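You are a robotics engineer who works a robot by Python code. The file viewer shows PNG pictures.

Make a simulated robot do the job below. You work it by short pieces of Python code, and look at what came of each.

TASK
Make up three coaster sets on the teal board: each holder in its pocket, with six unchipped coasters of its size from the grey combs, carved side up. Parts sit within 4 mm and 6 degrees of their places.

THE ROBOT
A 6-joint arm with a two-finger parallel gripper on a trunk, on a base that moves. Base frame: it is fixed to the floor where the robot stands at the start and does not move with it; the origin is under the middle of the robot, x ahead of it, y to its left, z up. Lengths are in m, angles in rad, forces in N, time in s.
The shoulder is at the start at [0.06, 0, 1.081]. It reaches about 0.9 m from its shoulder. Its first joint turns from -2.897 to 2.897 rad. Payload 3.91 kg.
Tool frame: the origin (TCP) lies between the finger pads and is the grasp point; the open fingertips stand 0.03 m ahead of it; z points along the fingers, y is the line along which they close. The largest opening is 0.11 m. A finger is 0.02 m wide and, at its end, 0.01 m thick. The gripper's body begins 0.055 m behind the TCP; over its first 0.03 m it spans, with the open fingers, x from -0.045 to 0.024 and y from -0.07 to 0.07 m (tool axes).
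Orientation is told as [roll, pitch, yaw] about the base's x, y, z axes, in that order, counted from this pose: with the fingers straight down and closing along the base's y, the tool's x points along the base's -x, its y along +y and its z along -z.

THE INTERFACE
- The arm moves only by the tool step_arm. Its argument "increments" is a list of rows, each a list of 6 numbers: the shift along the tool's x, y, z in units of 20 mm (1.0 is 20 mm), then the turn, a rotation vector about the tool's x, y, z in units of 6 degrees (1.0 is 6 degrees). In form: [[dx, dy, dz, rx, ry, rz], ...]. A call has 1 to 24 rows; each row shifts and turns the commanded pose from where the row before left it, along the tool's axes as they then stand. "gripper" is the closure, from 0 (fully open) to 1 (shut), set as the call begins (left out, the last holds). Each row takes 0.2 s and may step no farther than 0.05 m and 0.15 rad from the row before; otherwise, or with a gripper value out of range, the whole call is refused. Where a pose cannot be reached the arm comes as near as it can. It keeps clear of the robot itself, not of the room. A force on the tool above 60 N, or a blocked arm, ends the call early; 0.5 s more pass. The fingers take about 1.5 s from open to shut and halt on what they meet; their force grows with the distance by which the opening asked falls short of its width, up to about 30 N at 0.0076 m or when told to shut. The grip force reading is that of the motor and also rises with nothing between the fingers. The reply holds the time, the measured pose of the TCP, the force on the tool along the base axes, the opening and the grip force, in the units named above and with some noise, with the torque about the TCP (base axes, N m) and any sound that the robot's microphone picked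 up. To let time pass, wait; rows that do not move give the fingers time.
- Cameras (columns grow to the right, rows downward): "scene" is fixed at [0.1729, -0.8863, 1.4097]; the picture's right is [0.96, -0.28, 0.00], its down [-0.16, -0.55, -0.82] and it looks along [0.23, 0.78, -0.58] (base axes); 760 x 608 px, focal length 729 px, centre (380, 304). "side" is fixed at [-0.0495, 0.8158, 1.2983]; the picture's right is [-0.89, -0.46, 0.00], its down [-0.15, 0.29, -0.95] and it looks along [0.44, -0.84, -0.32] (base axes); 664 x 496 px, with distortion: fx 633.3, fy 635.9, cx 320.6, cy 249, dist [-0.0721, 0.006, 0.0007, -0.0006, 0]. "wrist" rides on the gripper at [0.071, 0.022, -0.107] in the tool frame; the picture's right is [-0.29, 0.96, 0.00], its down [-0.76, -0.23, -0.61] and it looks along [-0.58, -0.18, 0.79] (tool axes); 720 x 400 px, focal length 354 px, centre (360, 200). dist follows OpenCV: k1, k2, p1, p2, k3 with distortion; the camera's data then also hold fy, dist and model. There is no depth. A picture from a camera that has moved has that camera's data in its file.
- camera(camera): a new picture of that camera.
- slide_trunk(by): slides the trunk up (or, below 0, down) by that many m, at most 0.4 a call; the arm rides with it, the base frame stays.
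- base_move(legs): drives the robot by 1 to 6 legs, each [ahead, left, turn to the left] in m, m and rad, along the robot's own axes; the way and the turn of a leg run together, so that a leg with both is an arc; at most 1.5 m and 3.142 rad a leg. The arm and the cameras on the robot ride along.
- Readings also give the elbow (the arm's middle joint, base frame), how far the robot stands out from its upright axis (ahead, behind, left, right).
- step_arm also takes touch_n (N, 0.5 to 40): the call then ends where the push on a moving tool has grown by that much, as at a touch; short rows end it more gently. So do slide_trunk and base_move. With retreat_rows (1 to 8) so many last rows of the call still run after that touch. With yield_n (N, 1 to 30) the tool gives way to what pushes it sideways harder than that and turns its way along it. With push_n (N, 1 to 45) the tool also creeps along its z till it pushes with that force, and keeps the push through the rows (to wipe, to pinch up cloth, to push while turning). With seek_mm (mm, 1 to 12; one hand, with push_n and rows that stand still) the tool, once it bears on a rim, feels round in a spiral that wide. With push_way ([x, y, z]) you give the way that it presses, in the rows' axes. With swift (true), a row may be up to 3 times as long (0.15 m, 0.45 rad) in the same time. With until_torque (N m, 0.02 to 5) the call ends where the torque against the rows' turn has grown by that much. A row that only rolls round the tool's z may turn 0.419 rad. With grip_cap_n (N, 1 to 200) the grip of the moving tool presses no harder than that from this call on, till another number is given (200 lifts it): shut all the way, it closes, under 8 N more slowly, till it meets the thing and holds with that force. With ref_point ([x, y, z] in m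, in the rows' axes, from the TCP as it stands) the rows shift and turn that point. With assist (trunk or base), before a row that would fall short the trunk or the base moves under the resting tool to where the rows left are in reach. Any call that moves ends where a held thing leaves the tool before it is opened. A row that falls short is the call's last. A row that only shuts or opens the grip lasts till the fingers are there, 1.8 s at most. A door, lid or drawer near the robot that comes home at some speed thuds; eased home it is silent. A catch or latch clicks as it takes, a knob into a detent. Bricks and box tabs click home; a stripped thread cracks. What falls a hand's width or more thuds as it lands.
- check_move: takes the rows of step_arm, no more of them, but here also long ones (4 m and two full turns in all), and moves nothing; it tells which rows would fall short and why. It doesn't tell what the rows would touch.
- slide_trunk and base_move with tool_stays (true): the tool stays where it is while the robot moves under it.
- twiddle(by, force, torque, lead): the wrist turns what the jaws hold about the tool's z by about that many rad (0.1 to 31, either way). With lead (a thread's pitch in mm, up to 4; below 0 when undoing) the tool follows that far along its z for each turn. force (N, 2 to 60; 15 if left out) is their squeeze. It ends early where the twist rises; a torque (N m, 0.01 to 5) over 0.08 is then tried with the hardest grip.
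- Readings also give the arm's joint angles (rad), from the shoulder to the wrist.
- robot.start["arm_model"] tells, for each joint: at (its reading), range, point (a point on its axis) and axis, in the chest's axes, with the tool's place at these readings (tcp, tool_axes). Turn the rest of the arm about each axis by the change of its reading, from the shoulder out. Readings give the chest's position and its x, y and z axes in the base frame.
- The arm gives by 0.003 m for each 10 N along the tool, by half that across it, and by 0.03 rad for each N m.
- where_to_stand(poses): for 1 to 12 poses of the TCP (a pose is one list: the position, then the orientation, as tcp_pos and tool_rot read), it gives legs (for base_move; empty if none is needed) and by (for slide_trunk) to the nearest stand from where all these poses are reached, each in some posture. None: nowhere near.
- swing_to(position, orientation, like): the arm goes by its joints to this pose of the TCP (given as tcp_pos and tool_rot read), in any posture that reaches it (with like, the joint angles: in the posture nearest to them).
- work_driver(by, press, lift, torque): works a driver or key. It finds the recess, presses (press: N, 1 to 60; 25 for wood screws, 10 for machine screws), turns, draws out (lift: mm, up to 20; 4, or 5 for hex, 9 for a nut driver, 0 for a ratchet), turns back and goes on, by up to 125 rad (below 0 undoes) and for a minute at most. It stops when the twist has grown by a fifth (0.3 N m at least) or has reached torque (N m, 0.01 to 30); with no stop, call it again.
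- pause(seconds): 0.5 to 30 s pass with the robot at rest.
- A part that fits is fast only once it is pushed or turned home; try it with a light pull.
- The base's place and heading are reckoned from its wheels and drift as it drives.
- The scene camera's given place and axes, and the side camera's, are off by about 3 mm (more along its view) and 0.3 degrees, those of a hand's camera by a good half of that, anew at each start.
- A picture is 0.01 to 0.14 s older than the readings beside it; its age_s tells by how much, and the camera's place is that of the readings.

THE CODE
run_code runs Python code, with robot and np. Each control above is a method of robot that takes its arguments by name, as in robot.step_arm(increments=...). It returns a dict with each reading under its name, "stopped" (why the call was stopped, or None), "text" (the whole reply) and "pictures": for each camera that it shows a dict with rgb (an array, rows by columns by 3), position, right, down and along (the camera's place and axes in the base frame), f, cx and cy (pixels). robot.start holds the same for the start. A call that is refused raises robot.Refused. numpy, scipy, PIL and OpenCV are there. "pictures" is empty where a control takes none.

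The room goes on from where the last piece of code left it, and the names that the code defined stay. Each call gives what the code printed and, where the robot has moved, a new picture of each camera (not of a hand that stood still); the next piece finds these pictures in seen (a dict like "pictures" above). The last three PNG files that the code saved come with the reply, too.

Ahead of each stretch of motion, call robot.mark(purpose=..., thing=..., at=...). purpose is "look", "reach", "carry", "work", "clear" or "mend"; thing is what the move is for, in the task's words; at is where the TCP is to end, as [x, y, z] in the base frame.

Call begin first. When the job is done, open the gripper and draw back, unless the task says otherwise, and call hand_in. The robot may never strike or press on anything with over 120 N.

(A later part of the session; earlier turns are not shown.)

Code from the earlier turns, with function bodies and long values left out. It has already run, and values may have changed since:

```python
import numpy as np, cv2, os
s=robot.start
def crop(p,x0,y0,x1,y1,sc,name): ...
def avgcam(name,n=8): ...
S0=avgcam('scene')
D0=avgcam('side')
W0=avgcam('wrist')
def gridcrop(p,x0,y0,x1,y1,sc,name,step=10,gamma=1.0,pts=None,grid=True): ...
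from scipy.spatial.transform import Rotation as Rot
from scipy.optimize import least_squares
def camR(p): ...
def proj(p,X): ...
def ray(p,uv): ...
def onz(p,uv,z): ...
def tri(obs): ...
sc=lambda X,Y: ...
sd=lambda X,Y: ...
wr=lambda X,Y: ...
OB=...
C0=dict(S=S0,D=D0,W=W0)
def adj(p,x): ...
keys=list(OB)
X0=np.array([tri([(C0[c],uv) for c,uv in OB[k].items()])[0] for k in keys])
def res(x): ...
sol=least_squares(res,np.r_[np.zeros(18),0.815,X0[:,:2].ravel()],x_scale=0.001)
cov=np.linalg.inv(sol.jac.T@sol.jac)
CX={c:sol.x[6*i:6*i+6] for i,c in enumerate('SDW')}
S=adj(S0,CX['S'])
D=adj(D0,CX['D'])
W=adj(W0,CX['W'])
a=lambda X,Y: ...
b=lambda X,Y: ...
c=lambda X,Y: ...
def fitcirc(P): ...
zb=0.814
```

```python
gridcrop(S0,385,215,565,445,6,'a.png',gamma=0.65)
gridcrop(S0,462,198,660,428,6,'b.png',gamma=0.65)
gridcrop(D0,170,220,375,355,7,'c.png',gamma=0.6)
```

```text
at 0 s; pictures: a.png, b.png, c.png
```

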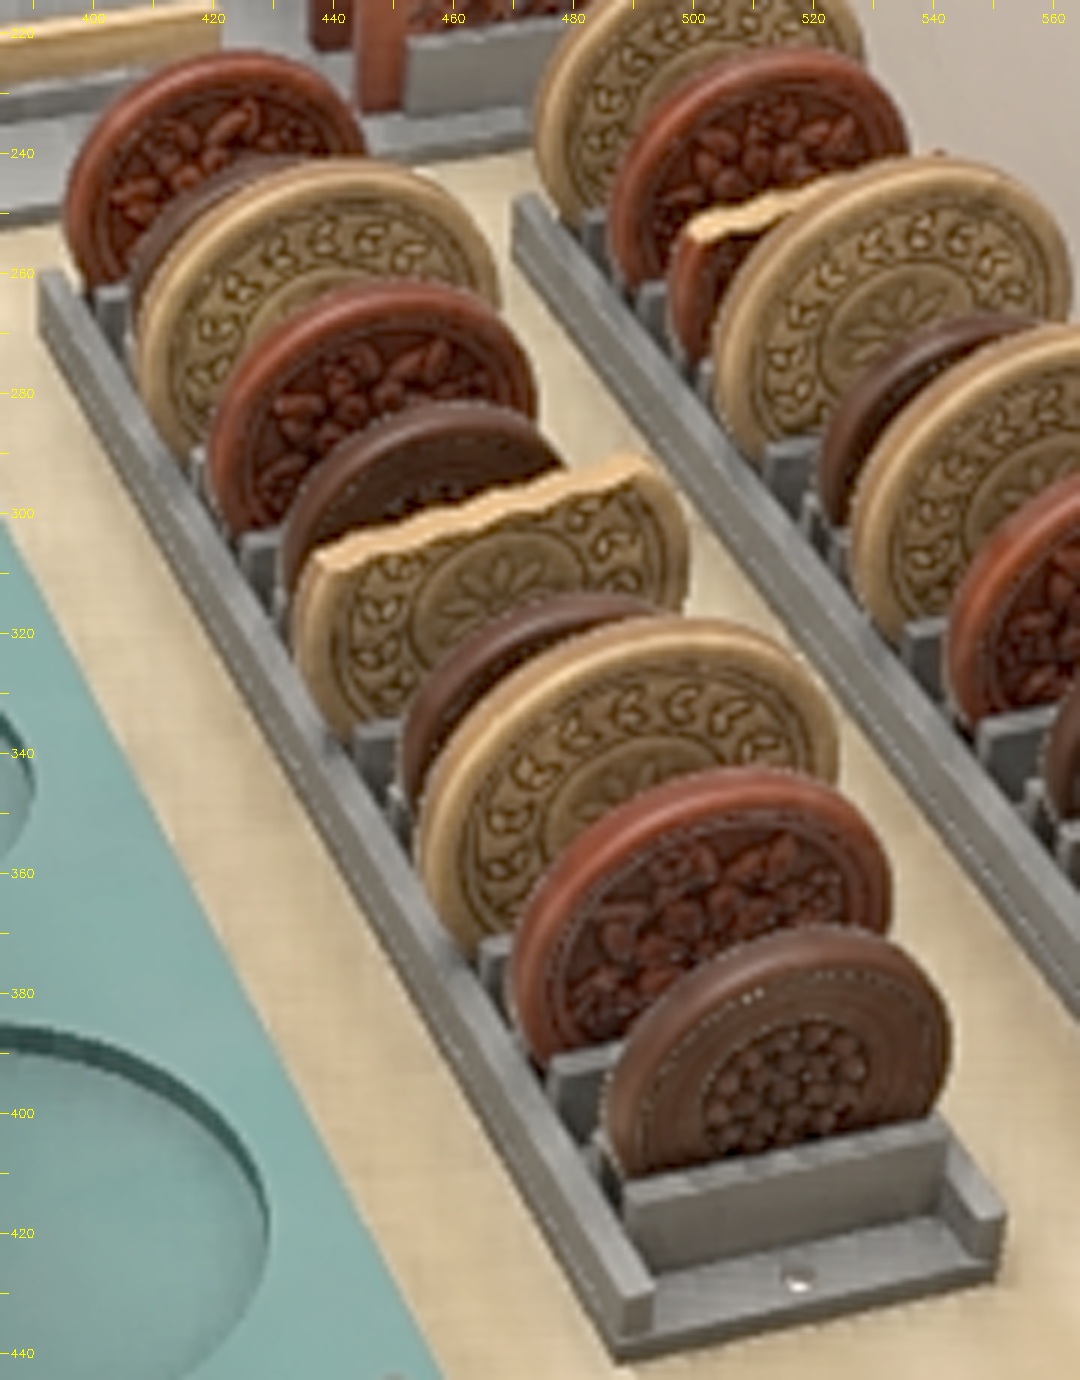

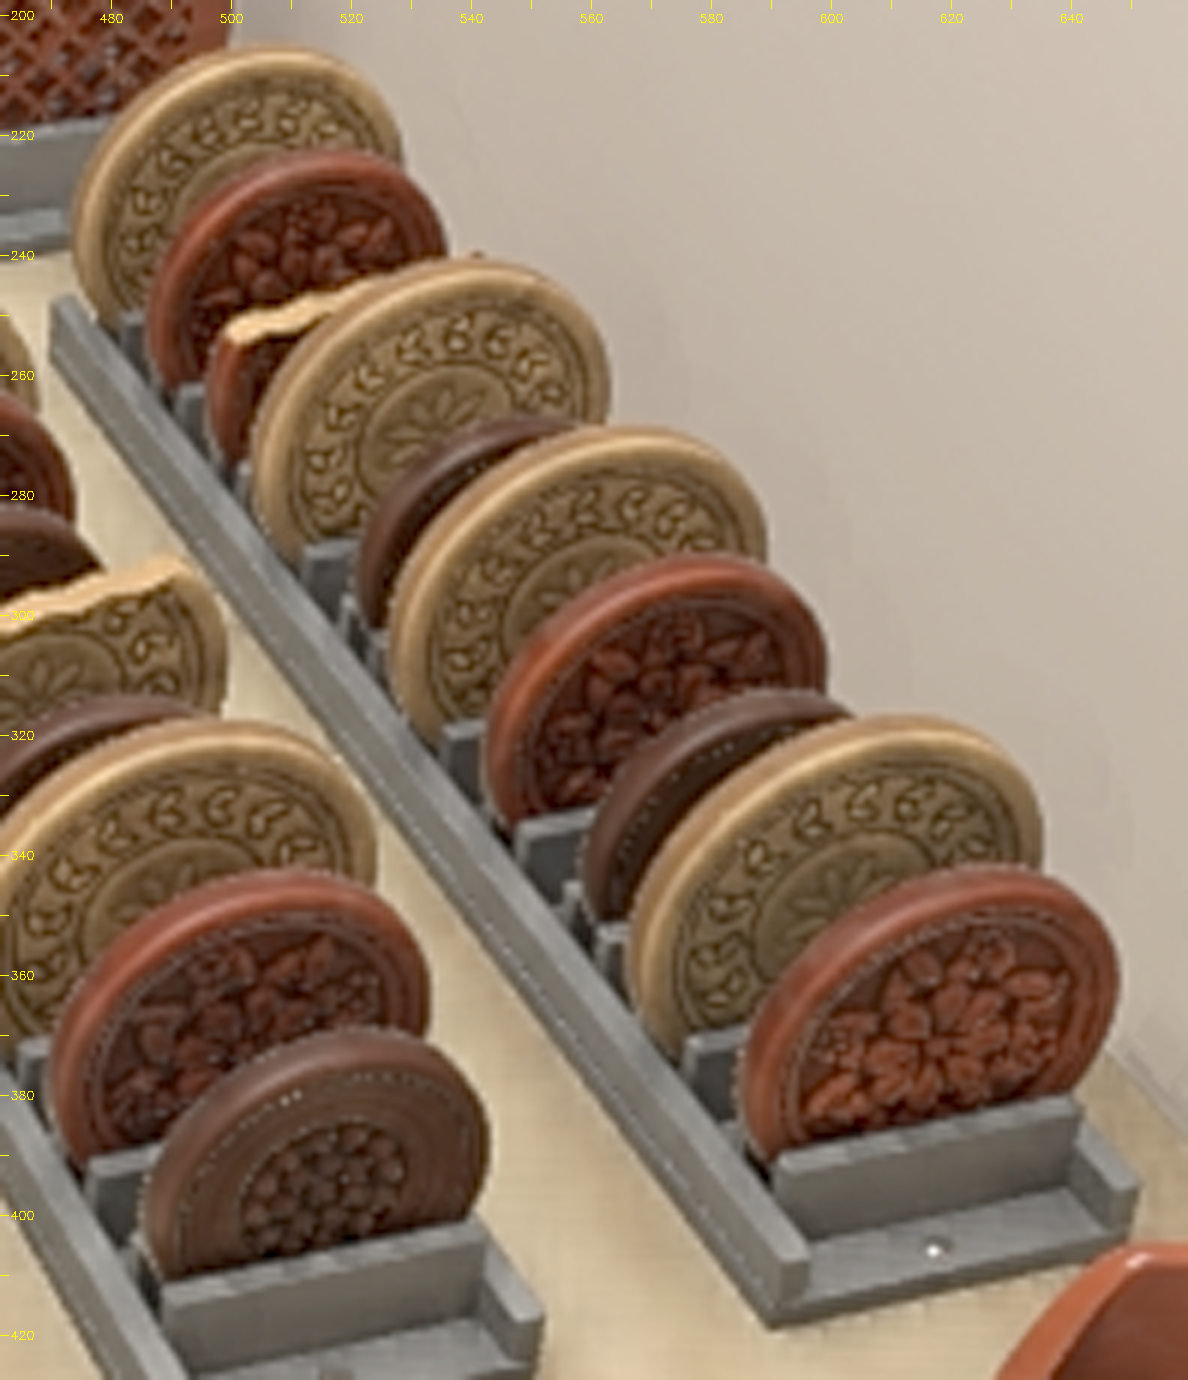

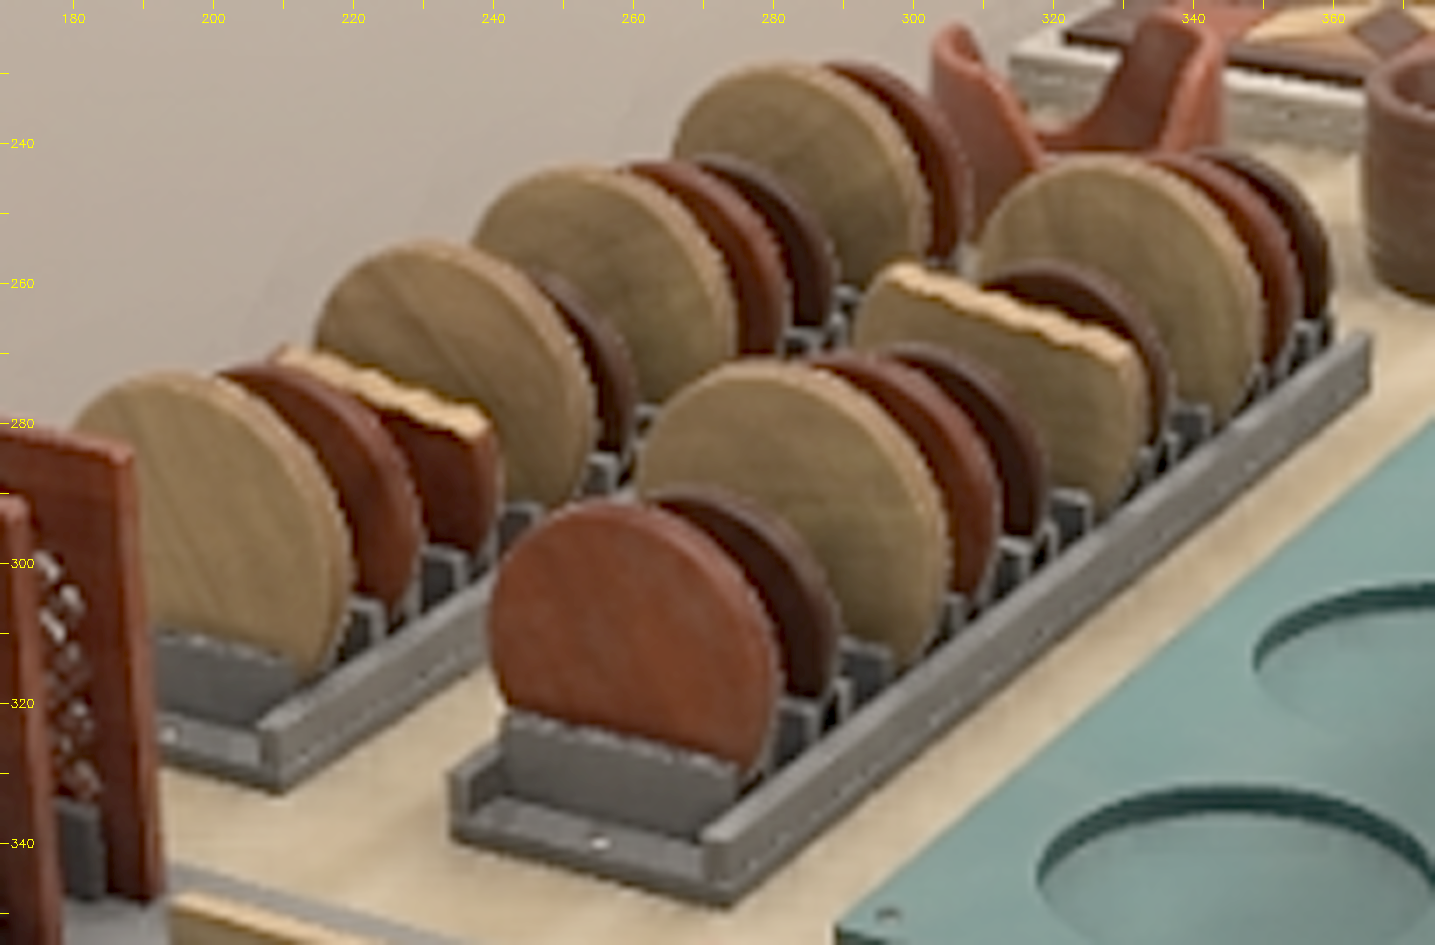

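```python
a=lambda X,Y:np.array([385+X/6,215+Y/6]); b=lambda X,Y:np.array([462+X/6,198+Y/6]); c=lambda X,Y:np.array([170+X/7,220+Y/7])
for n,o in {
'A -x +y bot':[(S,a(38,325)),(D,c(730,908))],
'A -x +y top':[(S,a(38,277)),(D,c(728,848))],
'A -x -y bot':[(S,a(617,1363)),(D,c(1370,385))],
'A -x -y top':[(S,a(622,1298)),(D,c(1370,335))],
'B -x +y bot':[(S,b(52,350)),(D,c(283,793))],
'B -x +y top':[(S,b(52,303)),(D,c(281,735))],
}.items(): print(n,*tri(o))
print('A +x -y bot',onz(S,a(997,1282),0.801),'B',onz(S,b(773,1330),0.801),onz(S,b(1130,1243),0.801))
print('screws',onz(S,a(797,1277),0.805),onz(S,b(935,1247),0.805),onz(D,c(600,843),0.805),onz(D,c(168,735),0.805))
print('tooth top', onz(S,a(630,1197),0.825),onz(S,a(948,1127),0.825),onz(D,c(500,718),0.825),onz(D,c(735,775),0.825))
# silhouettes
SIL={
('A',0):dict(S=[a(*q) for q in [(66,215),(85,150),(150,82),(240,51),(310,70),(355,120),(80,275)]],D=[c(*q) for q in [(489,620),(510,550),(560,510),(610,498),(700,525),(760,595),(782,670),(770,740),(500,690)]]),
('A',1):dict(S=[a(*q) for q in [(130,290),(165,215),(230,168),(280,155)]],D=[c(*q) for q in [(690,486),(760,505),(820,570),(840,635)]]),
('A',2):dict(S=[a(*q) for q in [(135,350),(160,275),(240,195),(350,156),(440,180),(490,245),(160,440)]],D=[c(*q) for q in [(640,460),(690,390),(770,359),(860,385),(925,460),(950,555),(930,630)]]),
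('A',3):dict(S=[a(*q) for q in [(207,460),(235,385),(310,308),(405,279),(490,305),(535,390)]],D=[c(*q) for q in [(840,351),(920,378),(980,445),(1001,520)]]),
('A',4):dict(S=[a(*q) for q in [(280,570),(310,495),(380,428),(460,402),(530,425)]],D=[c(*q) for q in [(905,342),(980,370),(1030,425),(1048,480)]]),
('A',6):dict(S=[a(*q) for q in [(398,765),(430,690),(510,615),(590,592),(640,598)]],D=[c(*q) for q in [(1045,257),(1110,278),(1160,335),(1175,385)]]),
('A',7):dict(S=[a(*q) for q in [(415,860),(450,765),(550,660),(675,616),(780,650),(838,750),(450,950)]],D=[c(*q) for q in [(980,225),(1030,170),(1100,153),(1180,180),(1240,245),(1262,320)]]),
('A',8):dict(S=[a(*q) for q in [(508,980),(545,890),(640,800),(745,767),(840,795),(892,885),(530,1055)]],D=[c(*q) for q in [(1160,152),(1230,178),(1282,235),(1300,300)]]),
('A',9):dict(S=[a(*q) for q in [(605,1110),(640,1030),(720,955),(825,924),(910,955),(952,1040),(935,1105),(620,1165)]],D=[c(*q) for q in [(1220,147),(1280,175),(1322,225),(1334,275)]]),
('B',0):dict(S=[b(*q) for q in [(72,235),(100,160),(180,78),(280,45),(360,72),(400,140),(95,315)]],D=[c(*q) for q in [(75,425),(120,385),(175,371),(260,405),(325,480),(353,570),(335,650)]]),
('B',1):dict(S=[b(*q) for q in [(145,325),(175,250),(245,178),(330,150),(405,178),(445,245)]],D=[c(*q) for q in [(255,364),(335,392),(400,460),(424,535)]]),
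('B',3):dict(S=[b(*q) for q in [(250,465),(280,380),(360,295),(470,257),(560,285),(610,375),(280,550)]],D=[c(*q) for q in [(316,330),(360,262),(430,241),(510,272),(570,345),(594,430)]]),
('B',4):dict(S=[b(*q) for q in [(357,580),(390,505),(460,440),(530,416)]],D=[c(*q) for q in [(555,275),(610,325),(636,390)]]),
('B',5):dict(S=[b(*q) for q in [(388,655),(425,560),(520,462),(630,425),(725,460),(767,545),(420,735)]],D=[c(*q) for q in [(476,230),(520,182),(580,165),(660,195),(718,265),(738,340)]]),
('B',6):dict(S=[b(*q) for q in [(481,750),(520,665),(600,585),(700,553),(785,580),(828,660)]],D=[c(*q) for q in [(650,161),(720,190),(772,250),(790,310)]]),
('B',7):dict(S=[b(*q) for q in [(580,870),(615,790),(690,715),(785,689),(840,705)]],D=[c(*q) for q in [(720,155),(780,185),(825,240),(838,285)]]),
('B',8):dict(S=[b(*q) for q in [(628,965),(670,865),(775,757),(895,714),(995,745),(1042,830),(660,1050)]],D=[c(*q) for q in [(672,140),(715,80),(780,61),(855,88),(910,150),(930,220)]]),
('B',9):dict(S=[b(*q) for q in [(738,1085),(780,990),(870,900),(985,864),(1075,895),(1118,980),(1095,1070),(760,1150)]],D=[c(*q) for q in [(850,61),(910,88),(955,140),(973,205)]]),
}
TYPE={'A':'MSLMSxSLMS','B':'LMxLSLMSLM'}
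def sil_res(p,uv,cx,cy,cz,R,t):
    d=ray(p,uv); o=p['position']; ys=np.linspace(cy-t/2+0.001,cy+t/2-0.001,7)
    tt=(ys[None,:]-o[1])/d[:,1:2]
    X=o[0]+tt*d[:,0:1]-cx; Z=o[2]+tt*d[:,2:3]-cz
    return np.sqrt(X**2+Z**2).min(1)-R
for k,o in SIL.items():
    f=lambda x:np.r_[sil_res(S,o['S'],*x,0.008),sil_res(D,o['D'],*x,0.008)]
    r=least_squares(f,[0.49 if k[0]=='A' else 0.61,0.0-0.036*k[1],0.845,0.04],x_scale=0.001)
    print(k,TYPE[k[0]][k[1]],r.x,'top',round(r.x[2]+r.x[3],4),'bot',round(r.x[2]-r.x[3],4),np.std(r.fun).round(4))
```

```text
A -x +y bot [0.4515 0.0228 0.8028] [array([-0.3,  0.3]), array([-0.3, -0.3])]
A -x +y top [0.4516 0.0223 0.8179] [array([-0.1,  0.1]), array([-0.1, -0.1])]
A -x -y bot [ 0.4519 -0.3565  0.8024] [array([ 0.5, -0.4]), array([0.3, 0.2])]
A -x -y top [ 0.4519 -0.3557  0.8189] [array([ 0.5, -0.5]), array([0.3, 0.2])]
B -x +y bot [0.5825 0.0225 0.8029] [array([-0.5,  0.6]), array([-0.5, -0.5])]
B -x +y top [0.5817 0.0221 0.8182] [array([-0.2,  0.3]), array([-0.2, -0.2])]
A +x -y bot [[ 0.5308 -0.3566  0.801 ]] B [[ 0.5825 -0.3563  0.801 ]] [[ 0.6637 -0.3544  0.801 ]]
screws [[ 0.4922 -0.348   0.805 ]] [[ 0.6226 -0.348   0.805 ]] [[0.4935 0.0132 0.805 ]] [[0.6237 0.0142 0.805 ]]
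tooth top [[ 0.4602 -0.3374  0.825 ]] [[ 0.527  -0.3368  0.825 ]] [[0.5298 0.001  0.825 ]] [[0.4621 0.0011 0.825 ]]
('A', 0) M [ 0.4919 -0.0024  0.8481  0.0398] top 0.8879 bot 0.8083 0.0006
('A', 1) S [ 0.4914 -0.0375  0.8441  0.0343] top 0.8784 bot 0.8098 0.0003
('A', 2) L [ 0.4911 -0.0756  0.8543  0.0445] top 0.8988 bot 0.8098 0.0006
('A', 3) M [ 0.4914 -0.1123  0.8488  0.039 ] top 0.8878 bot 0.8099 0.0005
('A', 4) S [ 0.4927 -0.1487  0.842   0.0353] top 0.8773 bot 0.8066 0.0006
('A', 6) S [ 0.4923 -0.224   0.8427  0.0359] top 0.8787 bot 0.8068 0.0004
('A', 7) L [ 0.4918 -0.2602  0.8522  0.0456] top 0.8978 bot 0.8067 0.0012
('A', 8) M [ 0.491  -0.2967  0.8478  0.0396] top 0.8874 bot 0.8082 0.0006
('A', 9) S [ 0.4912 -0.3332  0.8437  0.0345] top 0.8782 bot 0.8092 0.0005
('B', 0) L [ 0.6218 -0.0018  0.8524  0.0448] top 0.8972 bot 0.8076 0.0006
('B', 1) M [ 0.6215 -0.0381  0.8468  0.0397] top 0.8865 bot 0.8071 0.0008
('B', 3) L [ 0.6215 -0.1112  0.853   0.0446] top 0.8976 bot 0.8084 0.0004
('B', 4) S [ 0.6246 -0.1502  0.8413  0.0374] top 0.8788 bot 0.8039 0.0002
('B', 5) L [ 0.6216 -0.1862  0.8523  0.0447] top 0.897 bot 0.8077 0.0006
('B', 6) M [ 0.6215 -0.2222  0.8475  0.0399] top 0.8873 bot 0.8076 0.0007
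('B', 7) S [ 0.622  -0.259   0.8424  0.0353] top 0.8776 bot 0.8071 0.0008
('B', 8) L [ 0.6213 -0.2974  0.8525  0.045 ] top 0.8976 bot 0.8075 0.0008
('B', 9) M [ 0.6213 -0.3335  0.8477  0.04  ] top 0.8877 bot 0.8078 0.0008
at 0 s; pictures: none, as the robot has not moved
```

```python
R0=np.diag([-1.,1,-1])
def rpy2R(r): return Rot.from_euler('xyz',r).as_matrix()@R0
def R2rpy(R): return Rot.from_matrix(R@R0.T).as_euler('xyz')
Rt=rpy2R(s['tool_rot']); pt=np.array(s['tcp_pos'])
Wt=dict(W0); Wt['position']=Rt.T@(W0['position']-pt)
for k in ['right','down','along']: Wt[k]=Rt.T@W0[k]
print({k:Wt[k] for k in ['position','right','down','along']})
def onplane(p,uv,ax,val):
    d=ray(p,uv); t=(val-p['position'][ax])/d[:,ax]; return p['position']+d*t[:,None]
print('wall',onz(S,[(668,398),(690,420),(740,470)],0.801))
print('table edge',onz(S,[(263,402),(283,495),(305,600)],0.801))
print('dome top',tri([(S,np.array([324.5,202])),(D,np.array([271.5,356]))]))
gridcrop(W0,440,60,720,330,5,'a.png',gamma=0.5)
gridcrop(W0,40,140,320,400,5,'b.png',gamma=0.5)
gridcrop(S0,70,130,330,420,4,'c.png',gamma=0.6)
```

```text
{'position': array([ 0.0717,  0.0211, -0.1061]), 'right': array([-0.2911,  0.9567,  0.0045]), 'down': array([-0.7602, -0.2285, -0.6081]), 'along': array([-0.5808, -0.1805,  0.7938])}
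wall [[ 0.6916 -0.3494  0.801 ]
 [ 0.694  -0.3897  0.801 ]
 [ 0.699  -0.4716  0.801 ]]
table edge [[ 0.2162 -0.2169  0.801 ]
 [ 0.2146 -0.3655  0.801 ]
 [ 0.2128 -0.492   0.801 ]]
dome top (array([0.3775, 0.1468, 0.8687]), [array([ 0.1, -0.1]), array([0.1, 0.1])])
at 0 s; pictures: a.png, b.png, c.png
```

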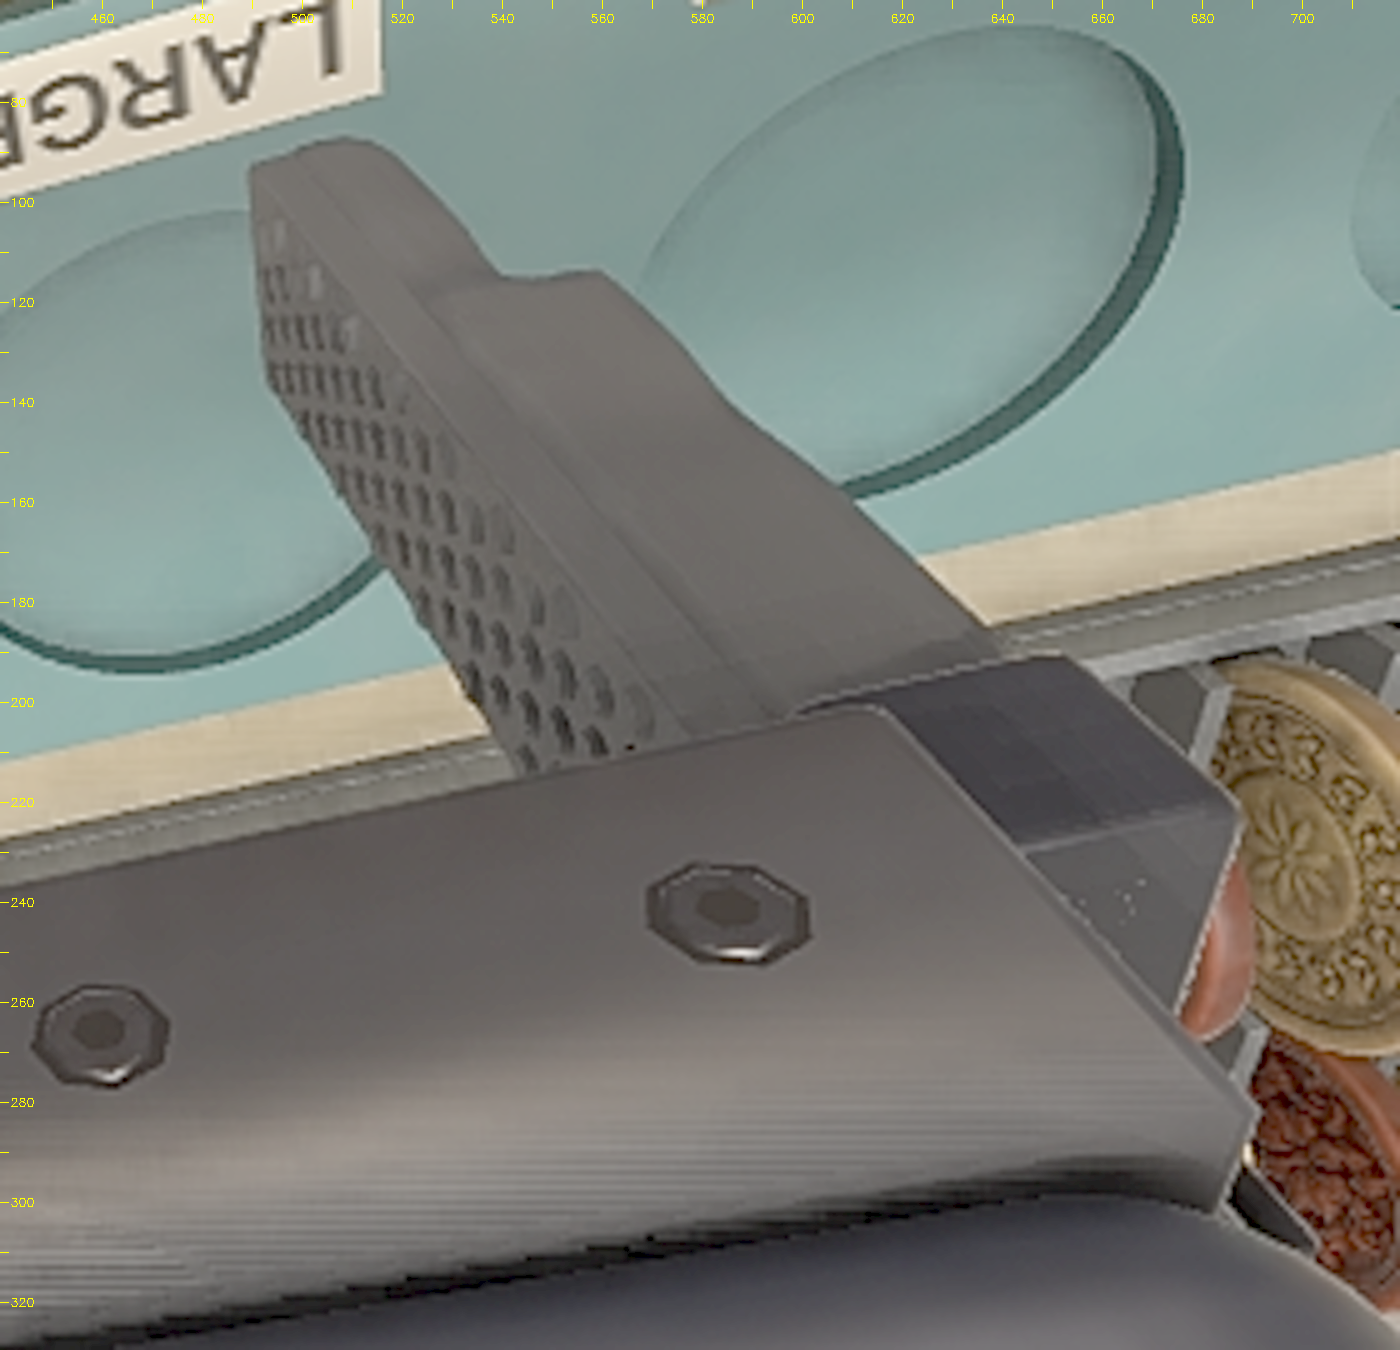

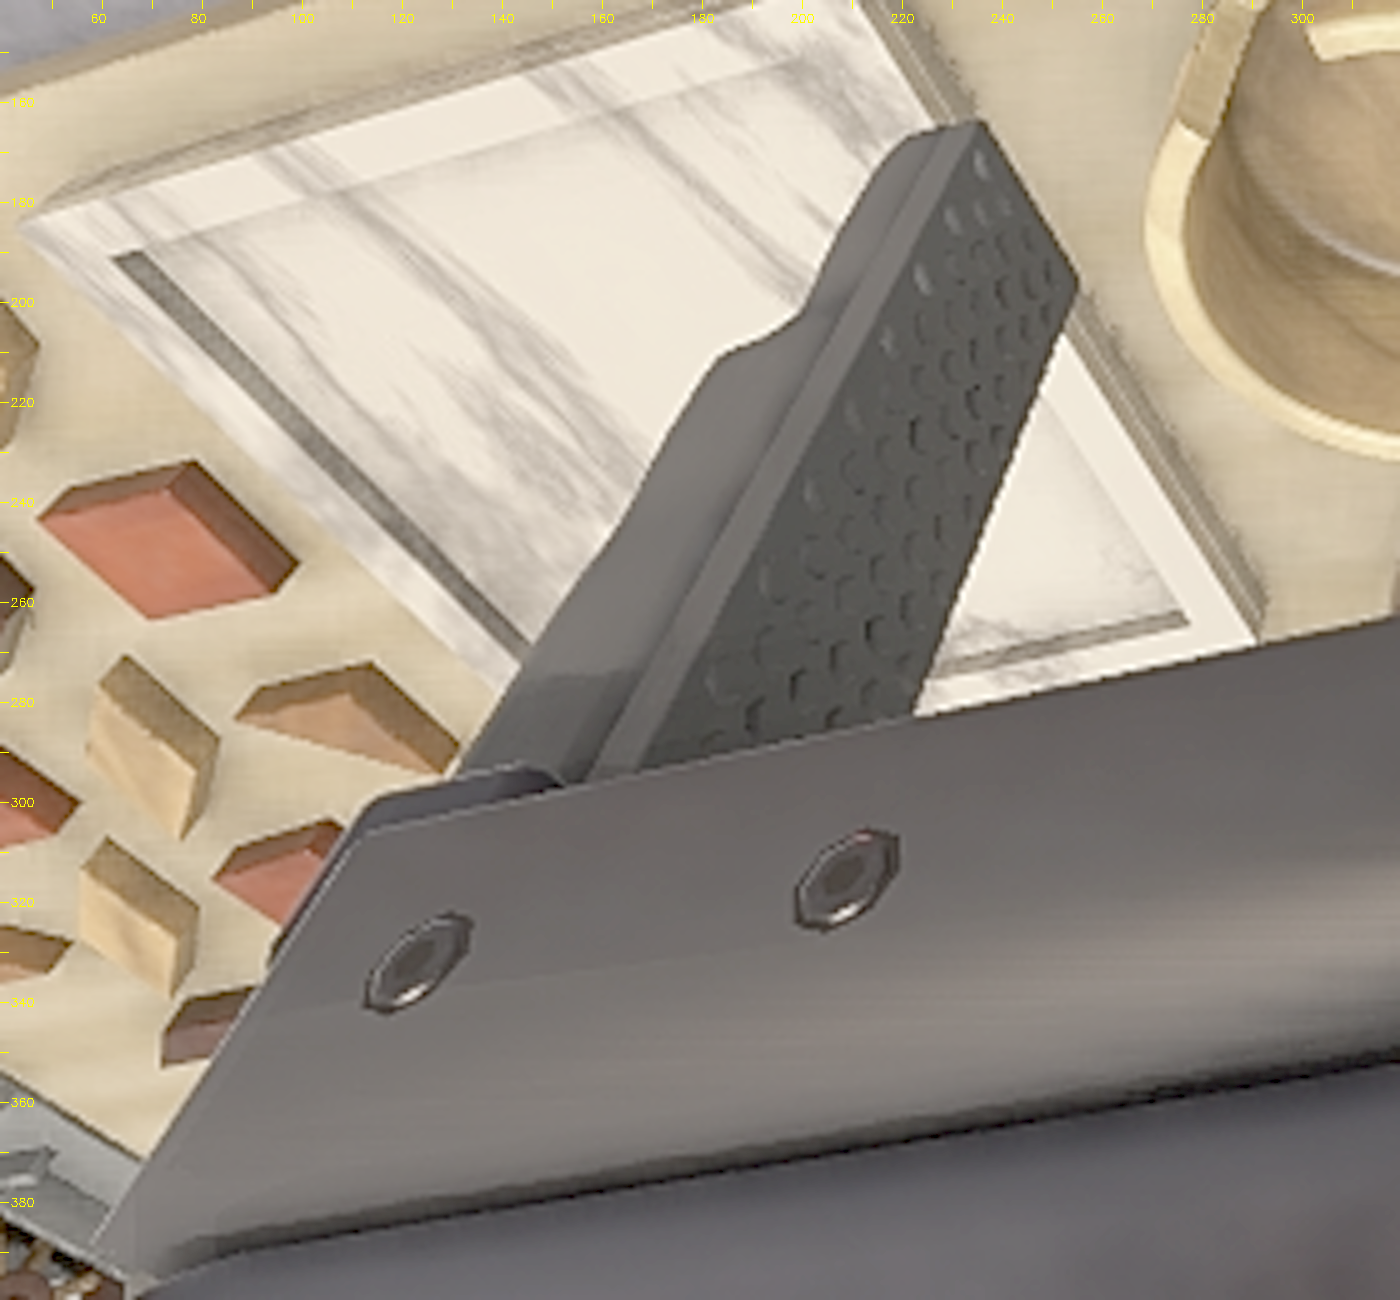

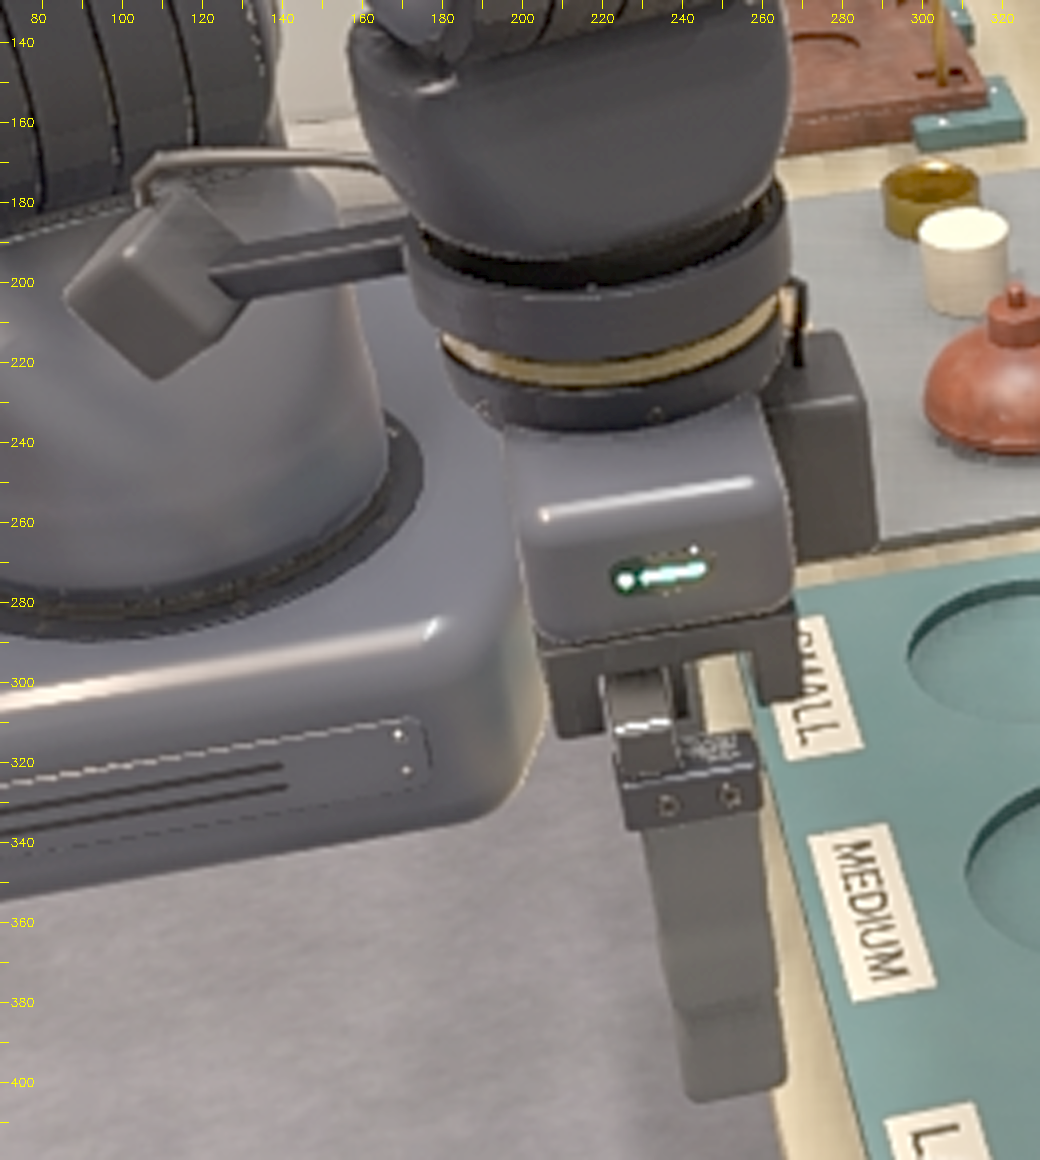

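```python
def totool(p,pt,Rt):
    q=dict(p); q['position']=Rt.T@(p['position']-pt)
    for k in ['right','down','along']: q[k]=Rt.T@p[k]
    return q
Wt=dict(W0); Wt['position']=np.array([0.071,0.022,-0.107])
for k in ['right','down','along']: Wt[k]=Rt.T@W0[k]
a=lambda X,Y:np.array([440+X/5,60+Y/5]); b=lambda X,Y:np.array([40+X/5,140+Y/5]); c=lambda X,Y:np.array([70+X/4,130+Y/4])
print('+y finger'); print(onplane(Wt,[a(*q) for q in [(248,168),(345,137),(395,155),(500,272),(600,270),(680,340),(735,410),(840,485),(1000,635),(690,735)]],0,0.01))
print(onplane(Wt,a(268,385),0,-0.01))
print('-y finger'); print(onplane(Wt,[b(*q) for q in [(980,120),(900,145),(800,315),(720,355),(600,550),(450,780),(640,770)]],0,0.01)); print(onplane(Wt,b(1080,280),0,-0.01))
print('body'); print(onplane(Wt,[a(880,708),a(1258,1110),b(362,835),b(90,1245)],0,0.024))
print('mount'); print(onplane(Wt,[a(1065,655),a(1240,815),b(372,802)],0,0.0125))
St=totool(S,pt,Rt)
print('scene tip',onplane(St,[c(688,1103),c(787,1088)],1,-0.063))
print('scene body',onplane(St,[c(556,740),c(805,700),c(545,515),c(752,482)],1,-0.045))
# holder floors and outlines
a=lambda X,Y:np.array([325+X/8,445+Y/8]); b=lambda X,Y:np.array([485+X/6,395+Y/6]); c=lambda X,Y:np.array([290+X/8,210+Y/8])
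for z in [0.806,0.810,0.814]:
    P=onz(S,[a(*q) for q in [(560,478),(400,502),(280,570),(700,500),(800,555)]],z); print('L floor',z,np.linalg.norm(P[:,:2]-[0.3104,-0.4573],axis=1))
for z in [0.862,0.865,0.868]:
    print('S in',z,fitcirc(onz(S,[b(*q) for q in [(255,365),(340,355),(450,385),(550,450),(605,520),(618,580),(590,655),(520,700),(420,716),(320,700),(220,635),(165,560),(148,490)]],z)))
    print('S out',z,fitcirc(onz(S,[b(*q) for q in [(245,337),(340,321),(450,345),(570,415),(650,505),(668,580),(630,680),(540,740),(420,756),(300,735),(190,660),(125,570),(102,490)]],z)))
    print('M in',z,fitcirc(onz(S,[b(*q) for q in [(990,88),(1070,85),(1180,115),(1280,170),(1335,220),(885,305),(950,365),(1050,420),(1150,443),(1240,447)]],z)))
    print('M out',z,fitcirc(onz(S,[b(*q) for q in [(990,62),(1070,62),(1190,90),(1290,142),(1355,200),(860,315),(930,385),(1040,450),(1150,478),(1240,475)]],z)))
```

```text
+y finger
[[ 0.01    0.0538  0.0231]
 [ 0.01    0.061   0.0238]
 [ 0.01    0.0629  0.0186]
 [ 0.01    0.0625 -0.0014]
 [ 0.01    0.0673 -0.0043]
 [ 0.01    0.0675 -0.014 ]
 [ 0.01    0.0667 -0.022 ]
 [ 0.01    0.0676 -0.0303]
 [ 0.01    0.0676 -0.0432]
 [ 0.01    0.0538 -0.0453]]
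[[-0.01    0.0543  0.0248]]
-y finger
[[ 0.01   -0.0529  0.0228]
 [ 0.01   -0.0604  0.0223]
 [ 0.01   -0.0604 -0.0017]
 [ 0.01   -0.0661 -0.0044]
 [ 0.01   -0.0658 -0.0248]
 [ 0.01   -0.0662 -0.0431]
 [ 0.01   -0.0522 -0.0455]]
[[-0.01   -0.0544  0.0261]]
body
[[ 0.024   0.0522 -0.06  ]
 [ 0.024   0.0523 -0.077 ]
 [ 0.024  -0.0492 -0.06  ]
 [ 0.024  -0.0492 -0.0774]]
mount
[[ 0.0125  0.067  -0.0477]
 [ 0.0125  0.067  -0.0577]
 [ 0.0125 -0.0675 -0.0462]]
scene tip [[ 0.0096 -0.063   0.0317]
 [-0.0101 -0.063   0.0328]]
scene body [[ 0.0229 -0.045  -0.0475]
 [-0.0237 -0.045  -0.0474]
 [ 0.0183 -0.045  -0.0959]
 [-0.0185 -0.045  -0.0965]]
L floor 0.806 [0.0442 0.0453 0.0464 0.0445 0.0442]
L floor 0.81 [0.041  0.0424 0.0443 0.0415 0.0417]
L floor 0.814 [0.0377 0.0395 0.0423 0.0385 0.0393]
S in 0.862 (array([ 0.4582, -0.4756]), np.float64(0.0368), np.float64(0.0009))
S out 0.862 (array([ 0.4586, -0.4757]), np.float64(0.0443), np.float64(0.0007))
M in 0.862 (array([ 0.6058, -0.4563]), np.float64(0.0427), np.float64(0.0003))
M out 0.862 (array([ 0.6062, -0.4567]), np.float64(0.0493), np.float64(0.0005))
S in 0.865 (array([ 0.4566, -0.4779]), np.float64(0.0366), np.float64(0.0009))
S out 0.865 (array([ 0.4571, -0.478 ]), np.float64(0.044), np.float64(0.0007))
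M in 0.865 (array([ 0.6034, -0.4587]), np.float64(0.0425), np.float64(0.0003))
M out 0.865 (array([ 0.6038, -0.459 ]), np.float64(0.0491), np.float64(0.0005))
S in 0.868 (array([ 0.455 , -0.4801]), np.float64(0.0364), np.float64(0.0009))
S out 0.868 (array([ 0.4555, -0.4802]), np.float64(0.0438), np.float64(0.0007))
M in 0.868 (array([ 0.601 , -0.4611]), np.float64(0.0422), np.float64(0.0003))
M out 0.868 (array([ 0.6014, -0.4614]), np.float64(0.0488), np.float64(0.0005))
at 0 s; pictures: none, as the robot has not moved
```

```python
AM=s['arm_model']; CH=np.array([0.0,0.0,1.0809])
def fk(q):
    T=np.eye(4)
    for i in range(7):
        ax=np.array(AM['axis'][i]); 
        if np.linalg.norm(ax)<0.5: continue
        ax=ax/np.linalg.norm(ax); pt_=np.array(AM['point'][i])
        R=Rot.from_rotvec(ax*(q[i]-AM['at'][i])).as_matrix()
        M=np.eye(4); M[:3,:3]=R; M[:3,3]=pt_-R@pt_; T=T@M
    return T[:3,:3]@np.array(AM['tcp'])+T[:3,3]+CH, T[:3,:3]@np.array(AM['tool_axes']).T
def ik(p,R,q0):
    idx=[0,1,3,4,5,6]
    def f(x):
        q=np.zeros(7); q[idx]=x; pp,RR=fk(q)
        return np.r_[pp-p,0.3*Rot.from_matrix(RR@R.T).as_rotvec()]
    r=least_squares(f,np.array(q0)[idx]); q=np.zeros(7); q[idx]=r.x
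    return q,np.linalg.norm(r.fun)
def Rz(d): return Rot.from_euler('z',d,degrees=True).as_matrix()
def Rx(d): return Rot.from_euler('x',d,degrees=True).as_matrix()
def Ry(d): return Rot.from_euler('y',d,degrees=True).as_matrix()
def Rdown(yaw=0): return Rz(yaw)@R0
def Rlay(th,yaw=0): return Rz(yaw)@Rx(-(90-th))@R0
cmd=[np.array([0.1941,-0.3835,1.0417]),R0.copy()]
last=s
def dense(way,blend=0.03):
    # way: list of (p,R[,blend]); corners are rounded in the 6-d pose
    Rr=way[0][1]; L=0.04/0.13
    V=np.array([np.r_[w[0],L*Rot.from_matrix(w[1]@Rr.T).as_rotvec()] for w in way])
    pts=[V[0]]
    for i in range(1,len(V)-1):
        bl=way[i][2] if len(way[i])>2 else blend
        d0=V[i]-V[i-1]; d1=V[i+1]-V[i]; n0=np.linalg.norm(d0); n1=np.linalg.norm(d1)
        A=V[i]-d0/n0*min(bl,n0*(0.5 if i>1 else 1)); B=V[i]+d1/n1*min(bl,n1*(0.5 if i<len(V)-2 else 1))
        for t in np.linspace(0,1,15): pts.append((1-t)**2*A+2*t*(1-t)*V[i]+t*t*B)
    pts.append(V[-1]); return np.array(pts),Rr,L
def plan(way,step=0.04,end=0.008,start=0.012,acc=0.012,blend=0.03):
    pts,Rr,L=dense([tuple(cmd)]+list(way),blend)
    d=np.diff(pts,axis=0); ds=np.maximum(np.linalg.norm(d[:,:3],axis=1),np.linalg.norm(d[:,3:],axis=1)); cs=np.r_[0,np.cumsum(ds)]
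    tot=cs[-1]
    for n in range(1,200):
        k=np.arange(n); v=np.minimum(np.minimum(start+acc*k,end+acc*k[::-1]),step)
        if v.sum()>=tot: break
    ss=np.cumsum(v)*tot/v.sum(); out=[]
    for x in ss:
        w=np.array([np.interp(x,cs,pts[:,j]) for j in range(6)])
        out.append((w[:3],Rot.from_rotvec(w[3:]/L).as_matrix()@Rr))
    return out
def torows(poses,p=None,R=None):
    p=cmd[0] if p is None else p; R=cmd[1] if R is None else R; rows=[]
    for pp,RR in poses:
        rows.append([float(x) for x in np.r_[R.T@(pp-p)/0.02,Rot.from_matrix(R.T@RR).as_rotvec()/np.radians(6)]]); p,R=pp,RR
    return rows
def meas(r=None):
    r=r or last; return np.array(r['tcp_pos']),rpy2R(r['tool_rot'])
LOG=[]
def show(r,tag=''):
    p,R=meas(r)
    print(tag,'t',r['t'],'tcp',p,'err mm',((p-cmd[0])*1000).round(1),'deg',np.degrees(Rot.from_matrix(R@cmd[1].T).as_rotvec()).round(2),'F',r['wrist_force'],'gap',r['finger_gap'],'gf',r['gripper_force'],'STOP '+str(r['stopped']) if r['stopped'] else '')
    extra=[l for l in r['text'].split('\n') if not any(l.startswith(k) for k in ['t:','tcp_pos','tool_rot','wrist_force','ft_torque','finger_gap','gripper_force','joint angles','elbow','trunk travel','robot x','stands out','chest'])]
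    if extra: print('    ',extra)
def run(poses,gap=None,tag='',**kw):
    global last
    nchunk=-(-len(poses)//24); n=-(-len(poses)//nchunk)
    for i in range(0,len(poses),n):
        ch=poses[i:i+n]; args=dict(increments=torows(ch),**kw)
        if gap is not None and i==0: args['gripper']=float(np.clip(1-gap/0.11,0,1))
        r=robot.step_arm(**args); last=r
        if r['stopped']:
            cmd[0],cmd[1]=np.array(r['tcp_pos']),ch[-1][1] if np.linalg.norm(Rot.from_matrix(meas(r)[1]@ch[-1][1].T).as_rotvec())<0.02 else meas(r)[1]
            break
        cmd[0],cmd[1]=ch[-1][0].copy(),ch[-1][1].copy()
    LOG.append((tag,cmd[0].copy(),cmd[1].copy(),{k:v for k,v in r.items() if k!='pictures'}))
    show(r,tag); return r
def jpath(poses,q=None):
    q=np.array(last['joint angles']) if q is None else q; Q=[]
    for p,R in poses:
        q,e=ik(p,R,q); Q.append(np.r_[q,e])
    return np.array(Q)
q=np.array(s['joint angles'])
seq=[('L pick',[0.2926,-0.4092,0.858],Rdown(20)),('L place',[0.291,-0.297,0.865],Rdown(90)),('A7',[0.4915,-0.26,0.91],Rdown(0)),('lay L',[0.342,-0.245,0.86],Rlay(22)),('B9',[0.6215,-0.333,1.0],Rdown(0)),('lay M',[0.342,-0.11,0.86],Rlay(22)),('A0',[0.4915,0,0.9],Rdown(0)),('lay S',[0.342,0.02,0.87],Rlay(30))]
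pp,RR=cmd
for n,p,R in seq:
    p=np.array(p); Q=[]
    for t in np.linspace(0,1,12)[1:]:
        q,e=ik(pp+(p-pp)*t,Rot.from_rotvec(t*Rot.from_matrix(R@RR.T).as_rotvec()).as_matrix()@RR,q); Q.append(q)
    pp,RR=p,R; print(n,q.round(2),round(e,5),'maxstep',np.abs(np.diff(Q,axis=0)).max(0).round(2))
p1=robot.camera(camera='scene'); p2=robot.camera(camera='scene'); print(list(p1.keys()), np.abs(p1['pictures']['scene']['rgb'].astype(int)-p2['pictures']['scene']['rgb']).mean())
poses=plan([(np.array([0.2926,-0.4092,0.925]),Rdown(20.3))])
print(len(poses), robot.check_move(increments=torows(poses))['text'])
print(robot.check_move(increments=torows([(np.array([0.342,-0.245,0.86]),Rlay(22)),(np.array([0.342,-0.11,0.86]),Rlay(22)),(np.array([0.342,0.02,0.87]),Rlay(30)),(np.array([0.342,0.02,0.90]),Rlay(12))]))['text'])
```

```text
L pick [ 1.05  0.9   0.    1.5   0.    0.74 -1.4 ] 0.0 maxstep [0.02 0.05 0.   0.03 0.   0.04 0.02]
L place [ 0.91  0.74  0.    1.84  0.    0.56 -2.48] 0.0 maxstep [0.02 0.02 0.   0.03 0.   0.02 0.1 ]
A7 [ 0.54  0.86  0.    1.37  0.    0.92 -0.54] 0.0 maxstep [0.04 0.02 0.   0.06 0.   0.04 0.18]
lay L [ 0.19  1.1   0.    2.02 -1.76  1.18  1.55] 0.0 maxstep [0.04 0.08 0.   0.09 0.26 0.13 0.28]
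B9 [ 0.54  1.15  0.    0.49  0.    1.5  -0.54] 0.0 maxstep [0.04 0.12 0.   0.28 0.25 0.21 0.29]
lay M [-0.28  1.1   0.    2.01 -1.28  1.2   1.53] 0.0 maxstep [0.11 0.11 0.   0.24 0.21 0.18 0.27]
A0 [ 0.    0.74  0.    1.65  0.    0.75 -0.  ] 0.0 maxstep [0.03 0.07 0.   0.05 0.17 0.08 0.17]
lay S [-0.61  0.99  0.    1.89 -0.86  1.2   1.35] 0.0 maxstep [0.06 0.06 0.   0.04 0.14 0.07 0.17]
['stopped', 'text', 'taken', 'pictures'] 0.8818299861495845
7 every row is in reach
every row is in reach
at 0 s; pictures: scene, wrist, side
```

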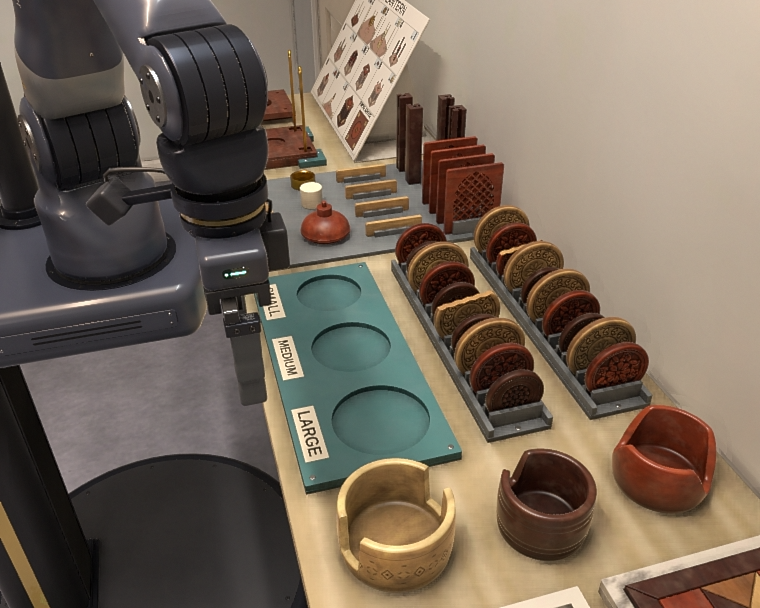

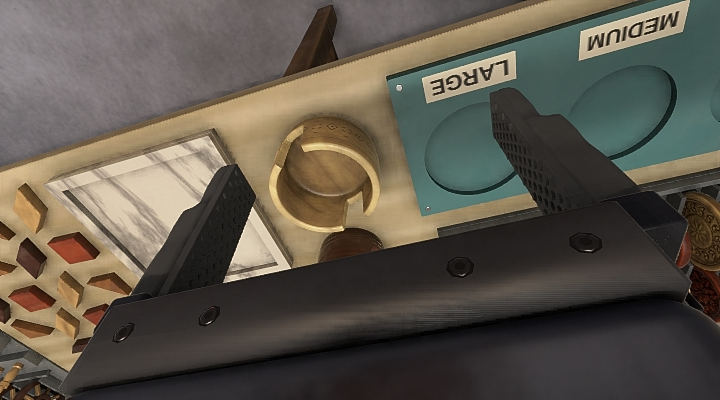

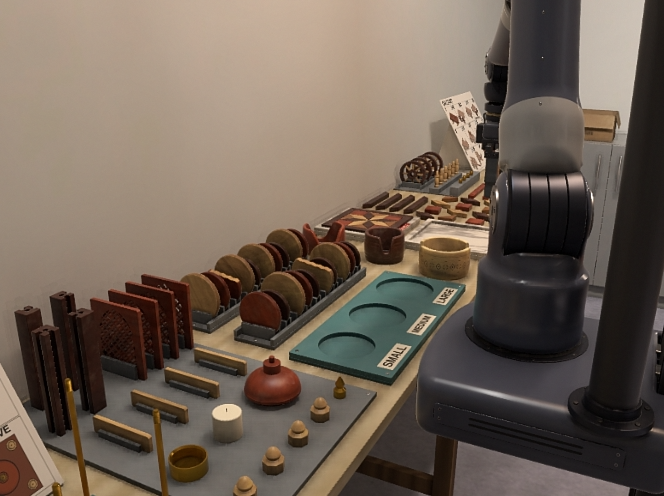

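```python
robot.mark(purpose='reach',thing='large holder',at=[0.2926,-0.4092,0.858])
r=run(plan([(np.array([0.2926,-0.4092,0.925]),Rdown(20.3))],step=0.03),gap=0.034,tag='preL')
def wcam(p=None,pose=None):
    p=p or avgcam('wrist',3); return p
W1=avgcam('wrist',4); S1=avgcam('scene',4); D1=avgcam('side',4); P1=(cmd[0].copy(),cmd[1].copy(),dict(last))
print(fk(last['joint angles'])[0])
gridcrop(W1,140,0,620,320,3,'a.png',gamma=0.7)
gridcrop(S1,290,330,480,600,5,'b.png',gamma=0.7)
```

```text
preL t 2.6 tcp [ 0.2912 -0.4113  0.9264] err mm [-1.4 -2.1  1.4] deg [ 0.05  0.02 -0.19] F [0.8, 0.6, 0.6] gap 0.0341 gf 0.0 
     ["joints allow a turn about the tool's z of: [4.363, -1.571]"]
[ 0.2917 -0.4093  0.9267]
at 3 s; pictures: scene, wrist, side, a.png, b.png
```

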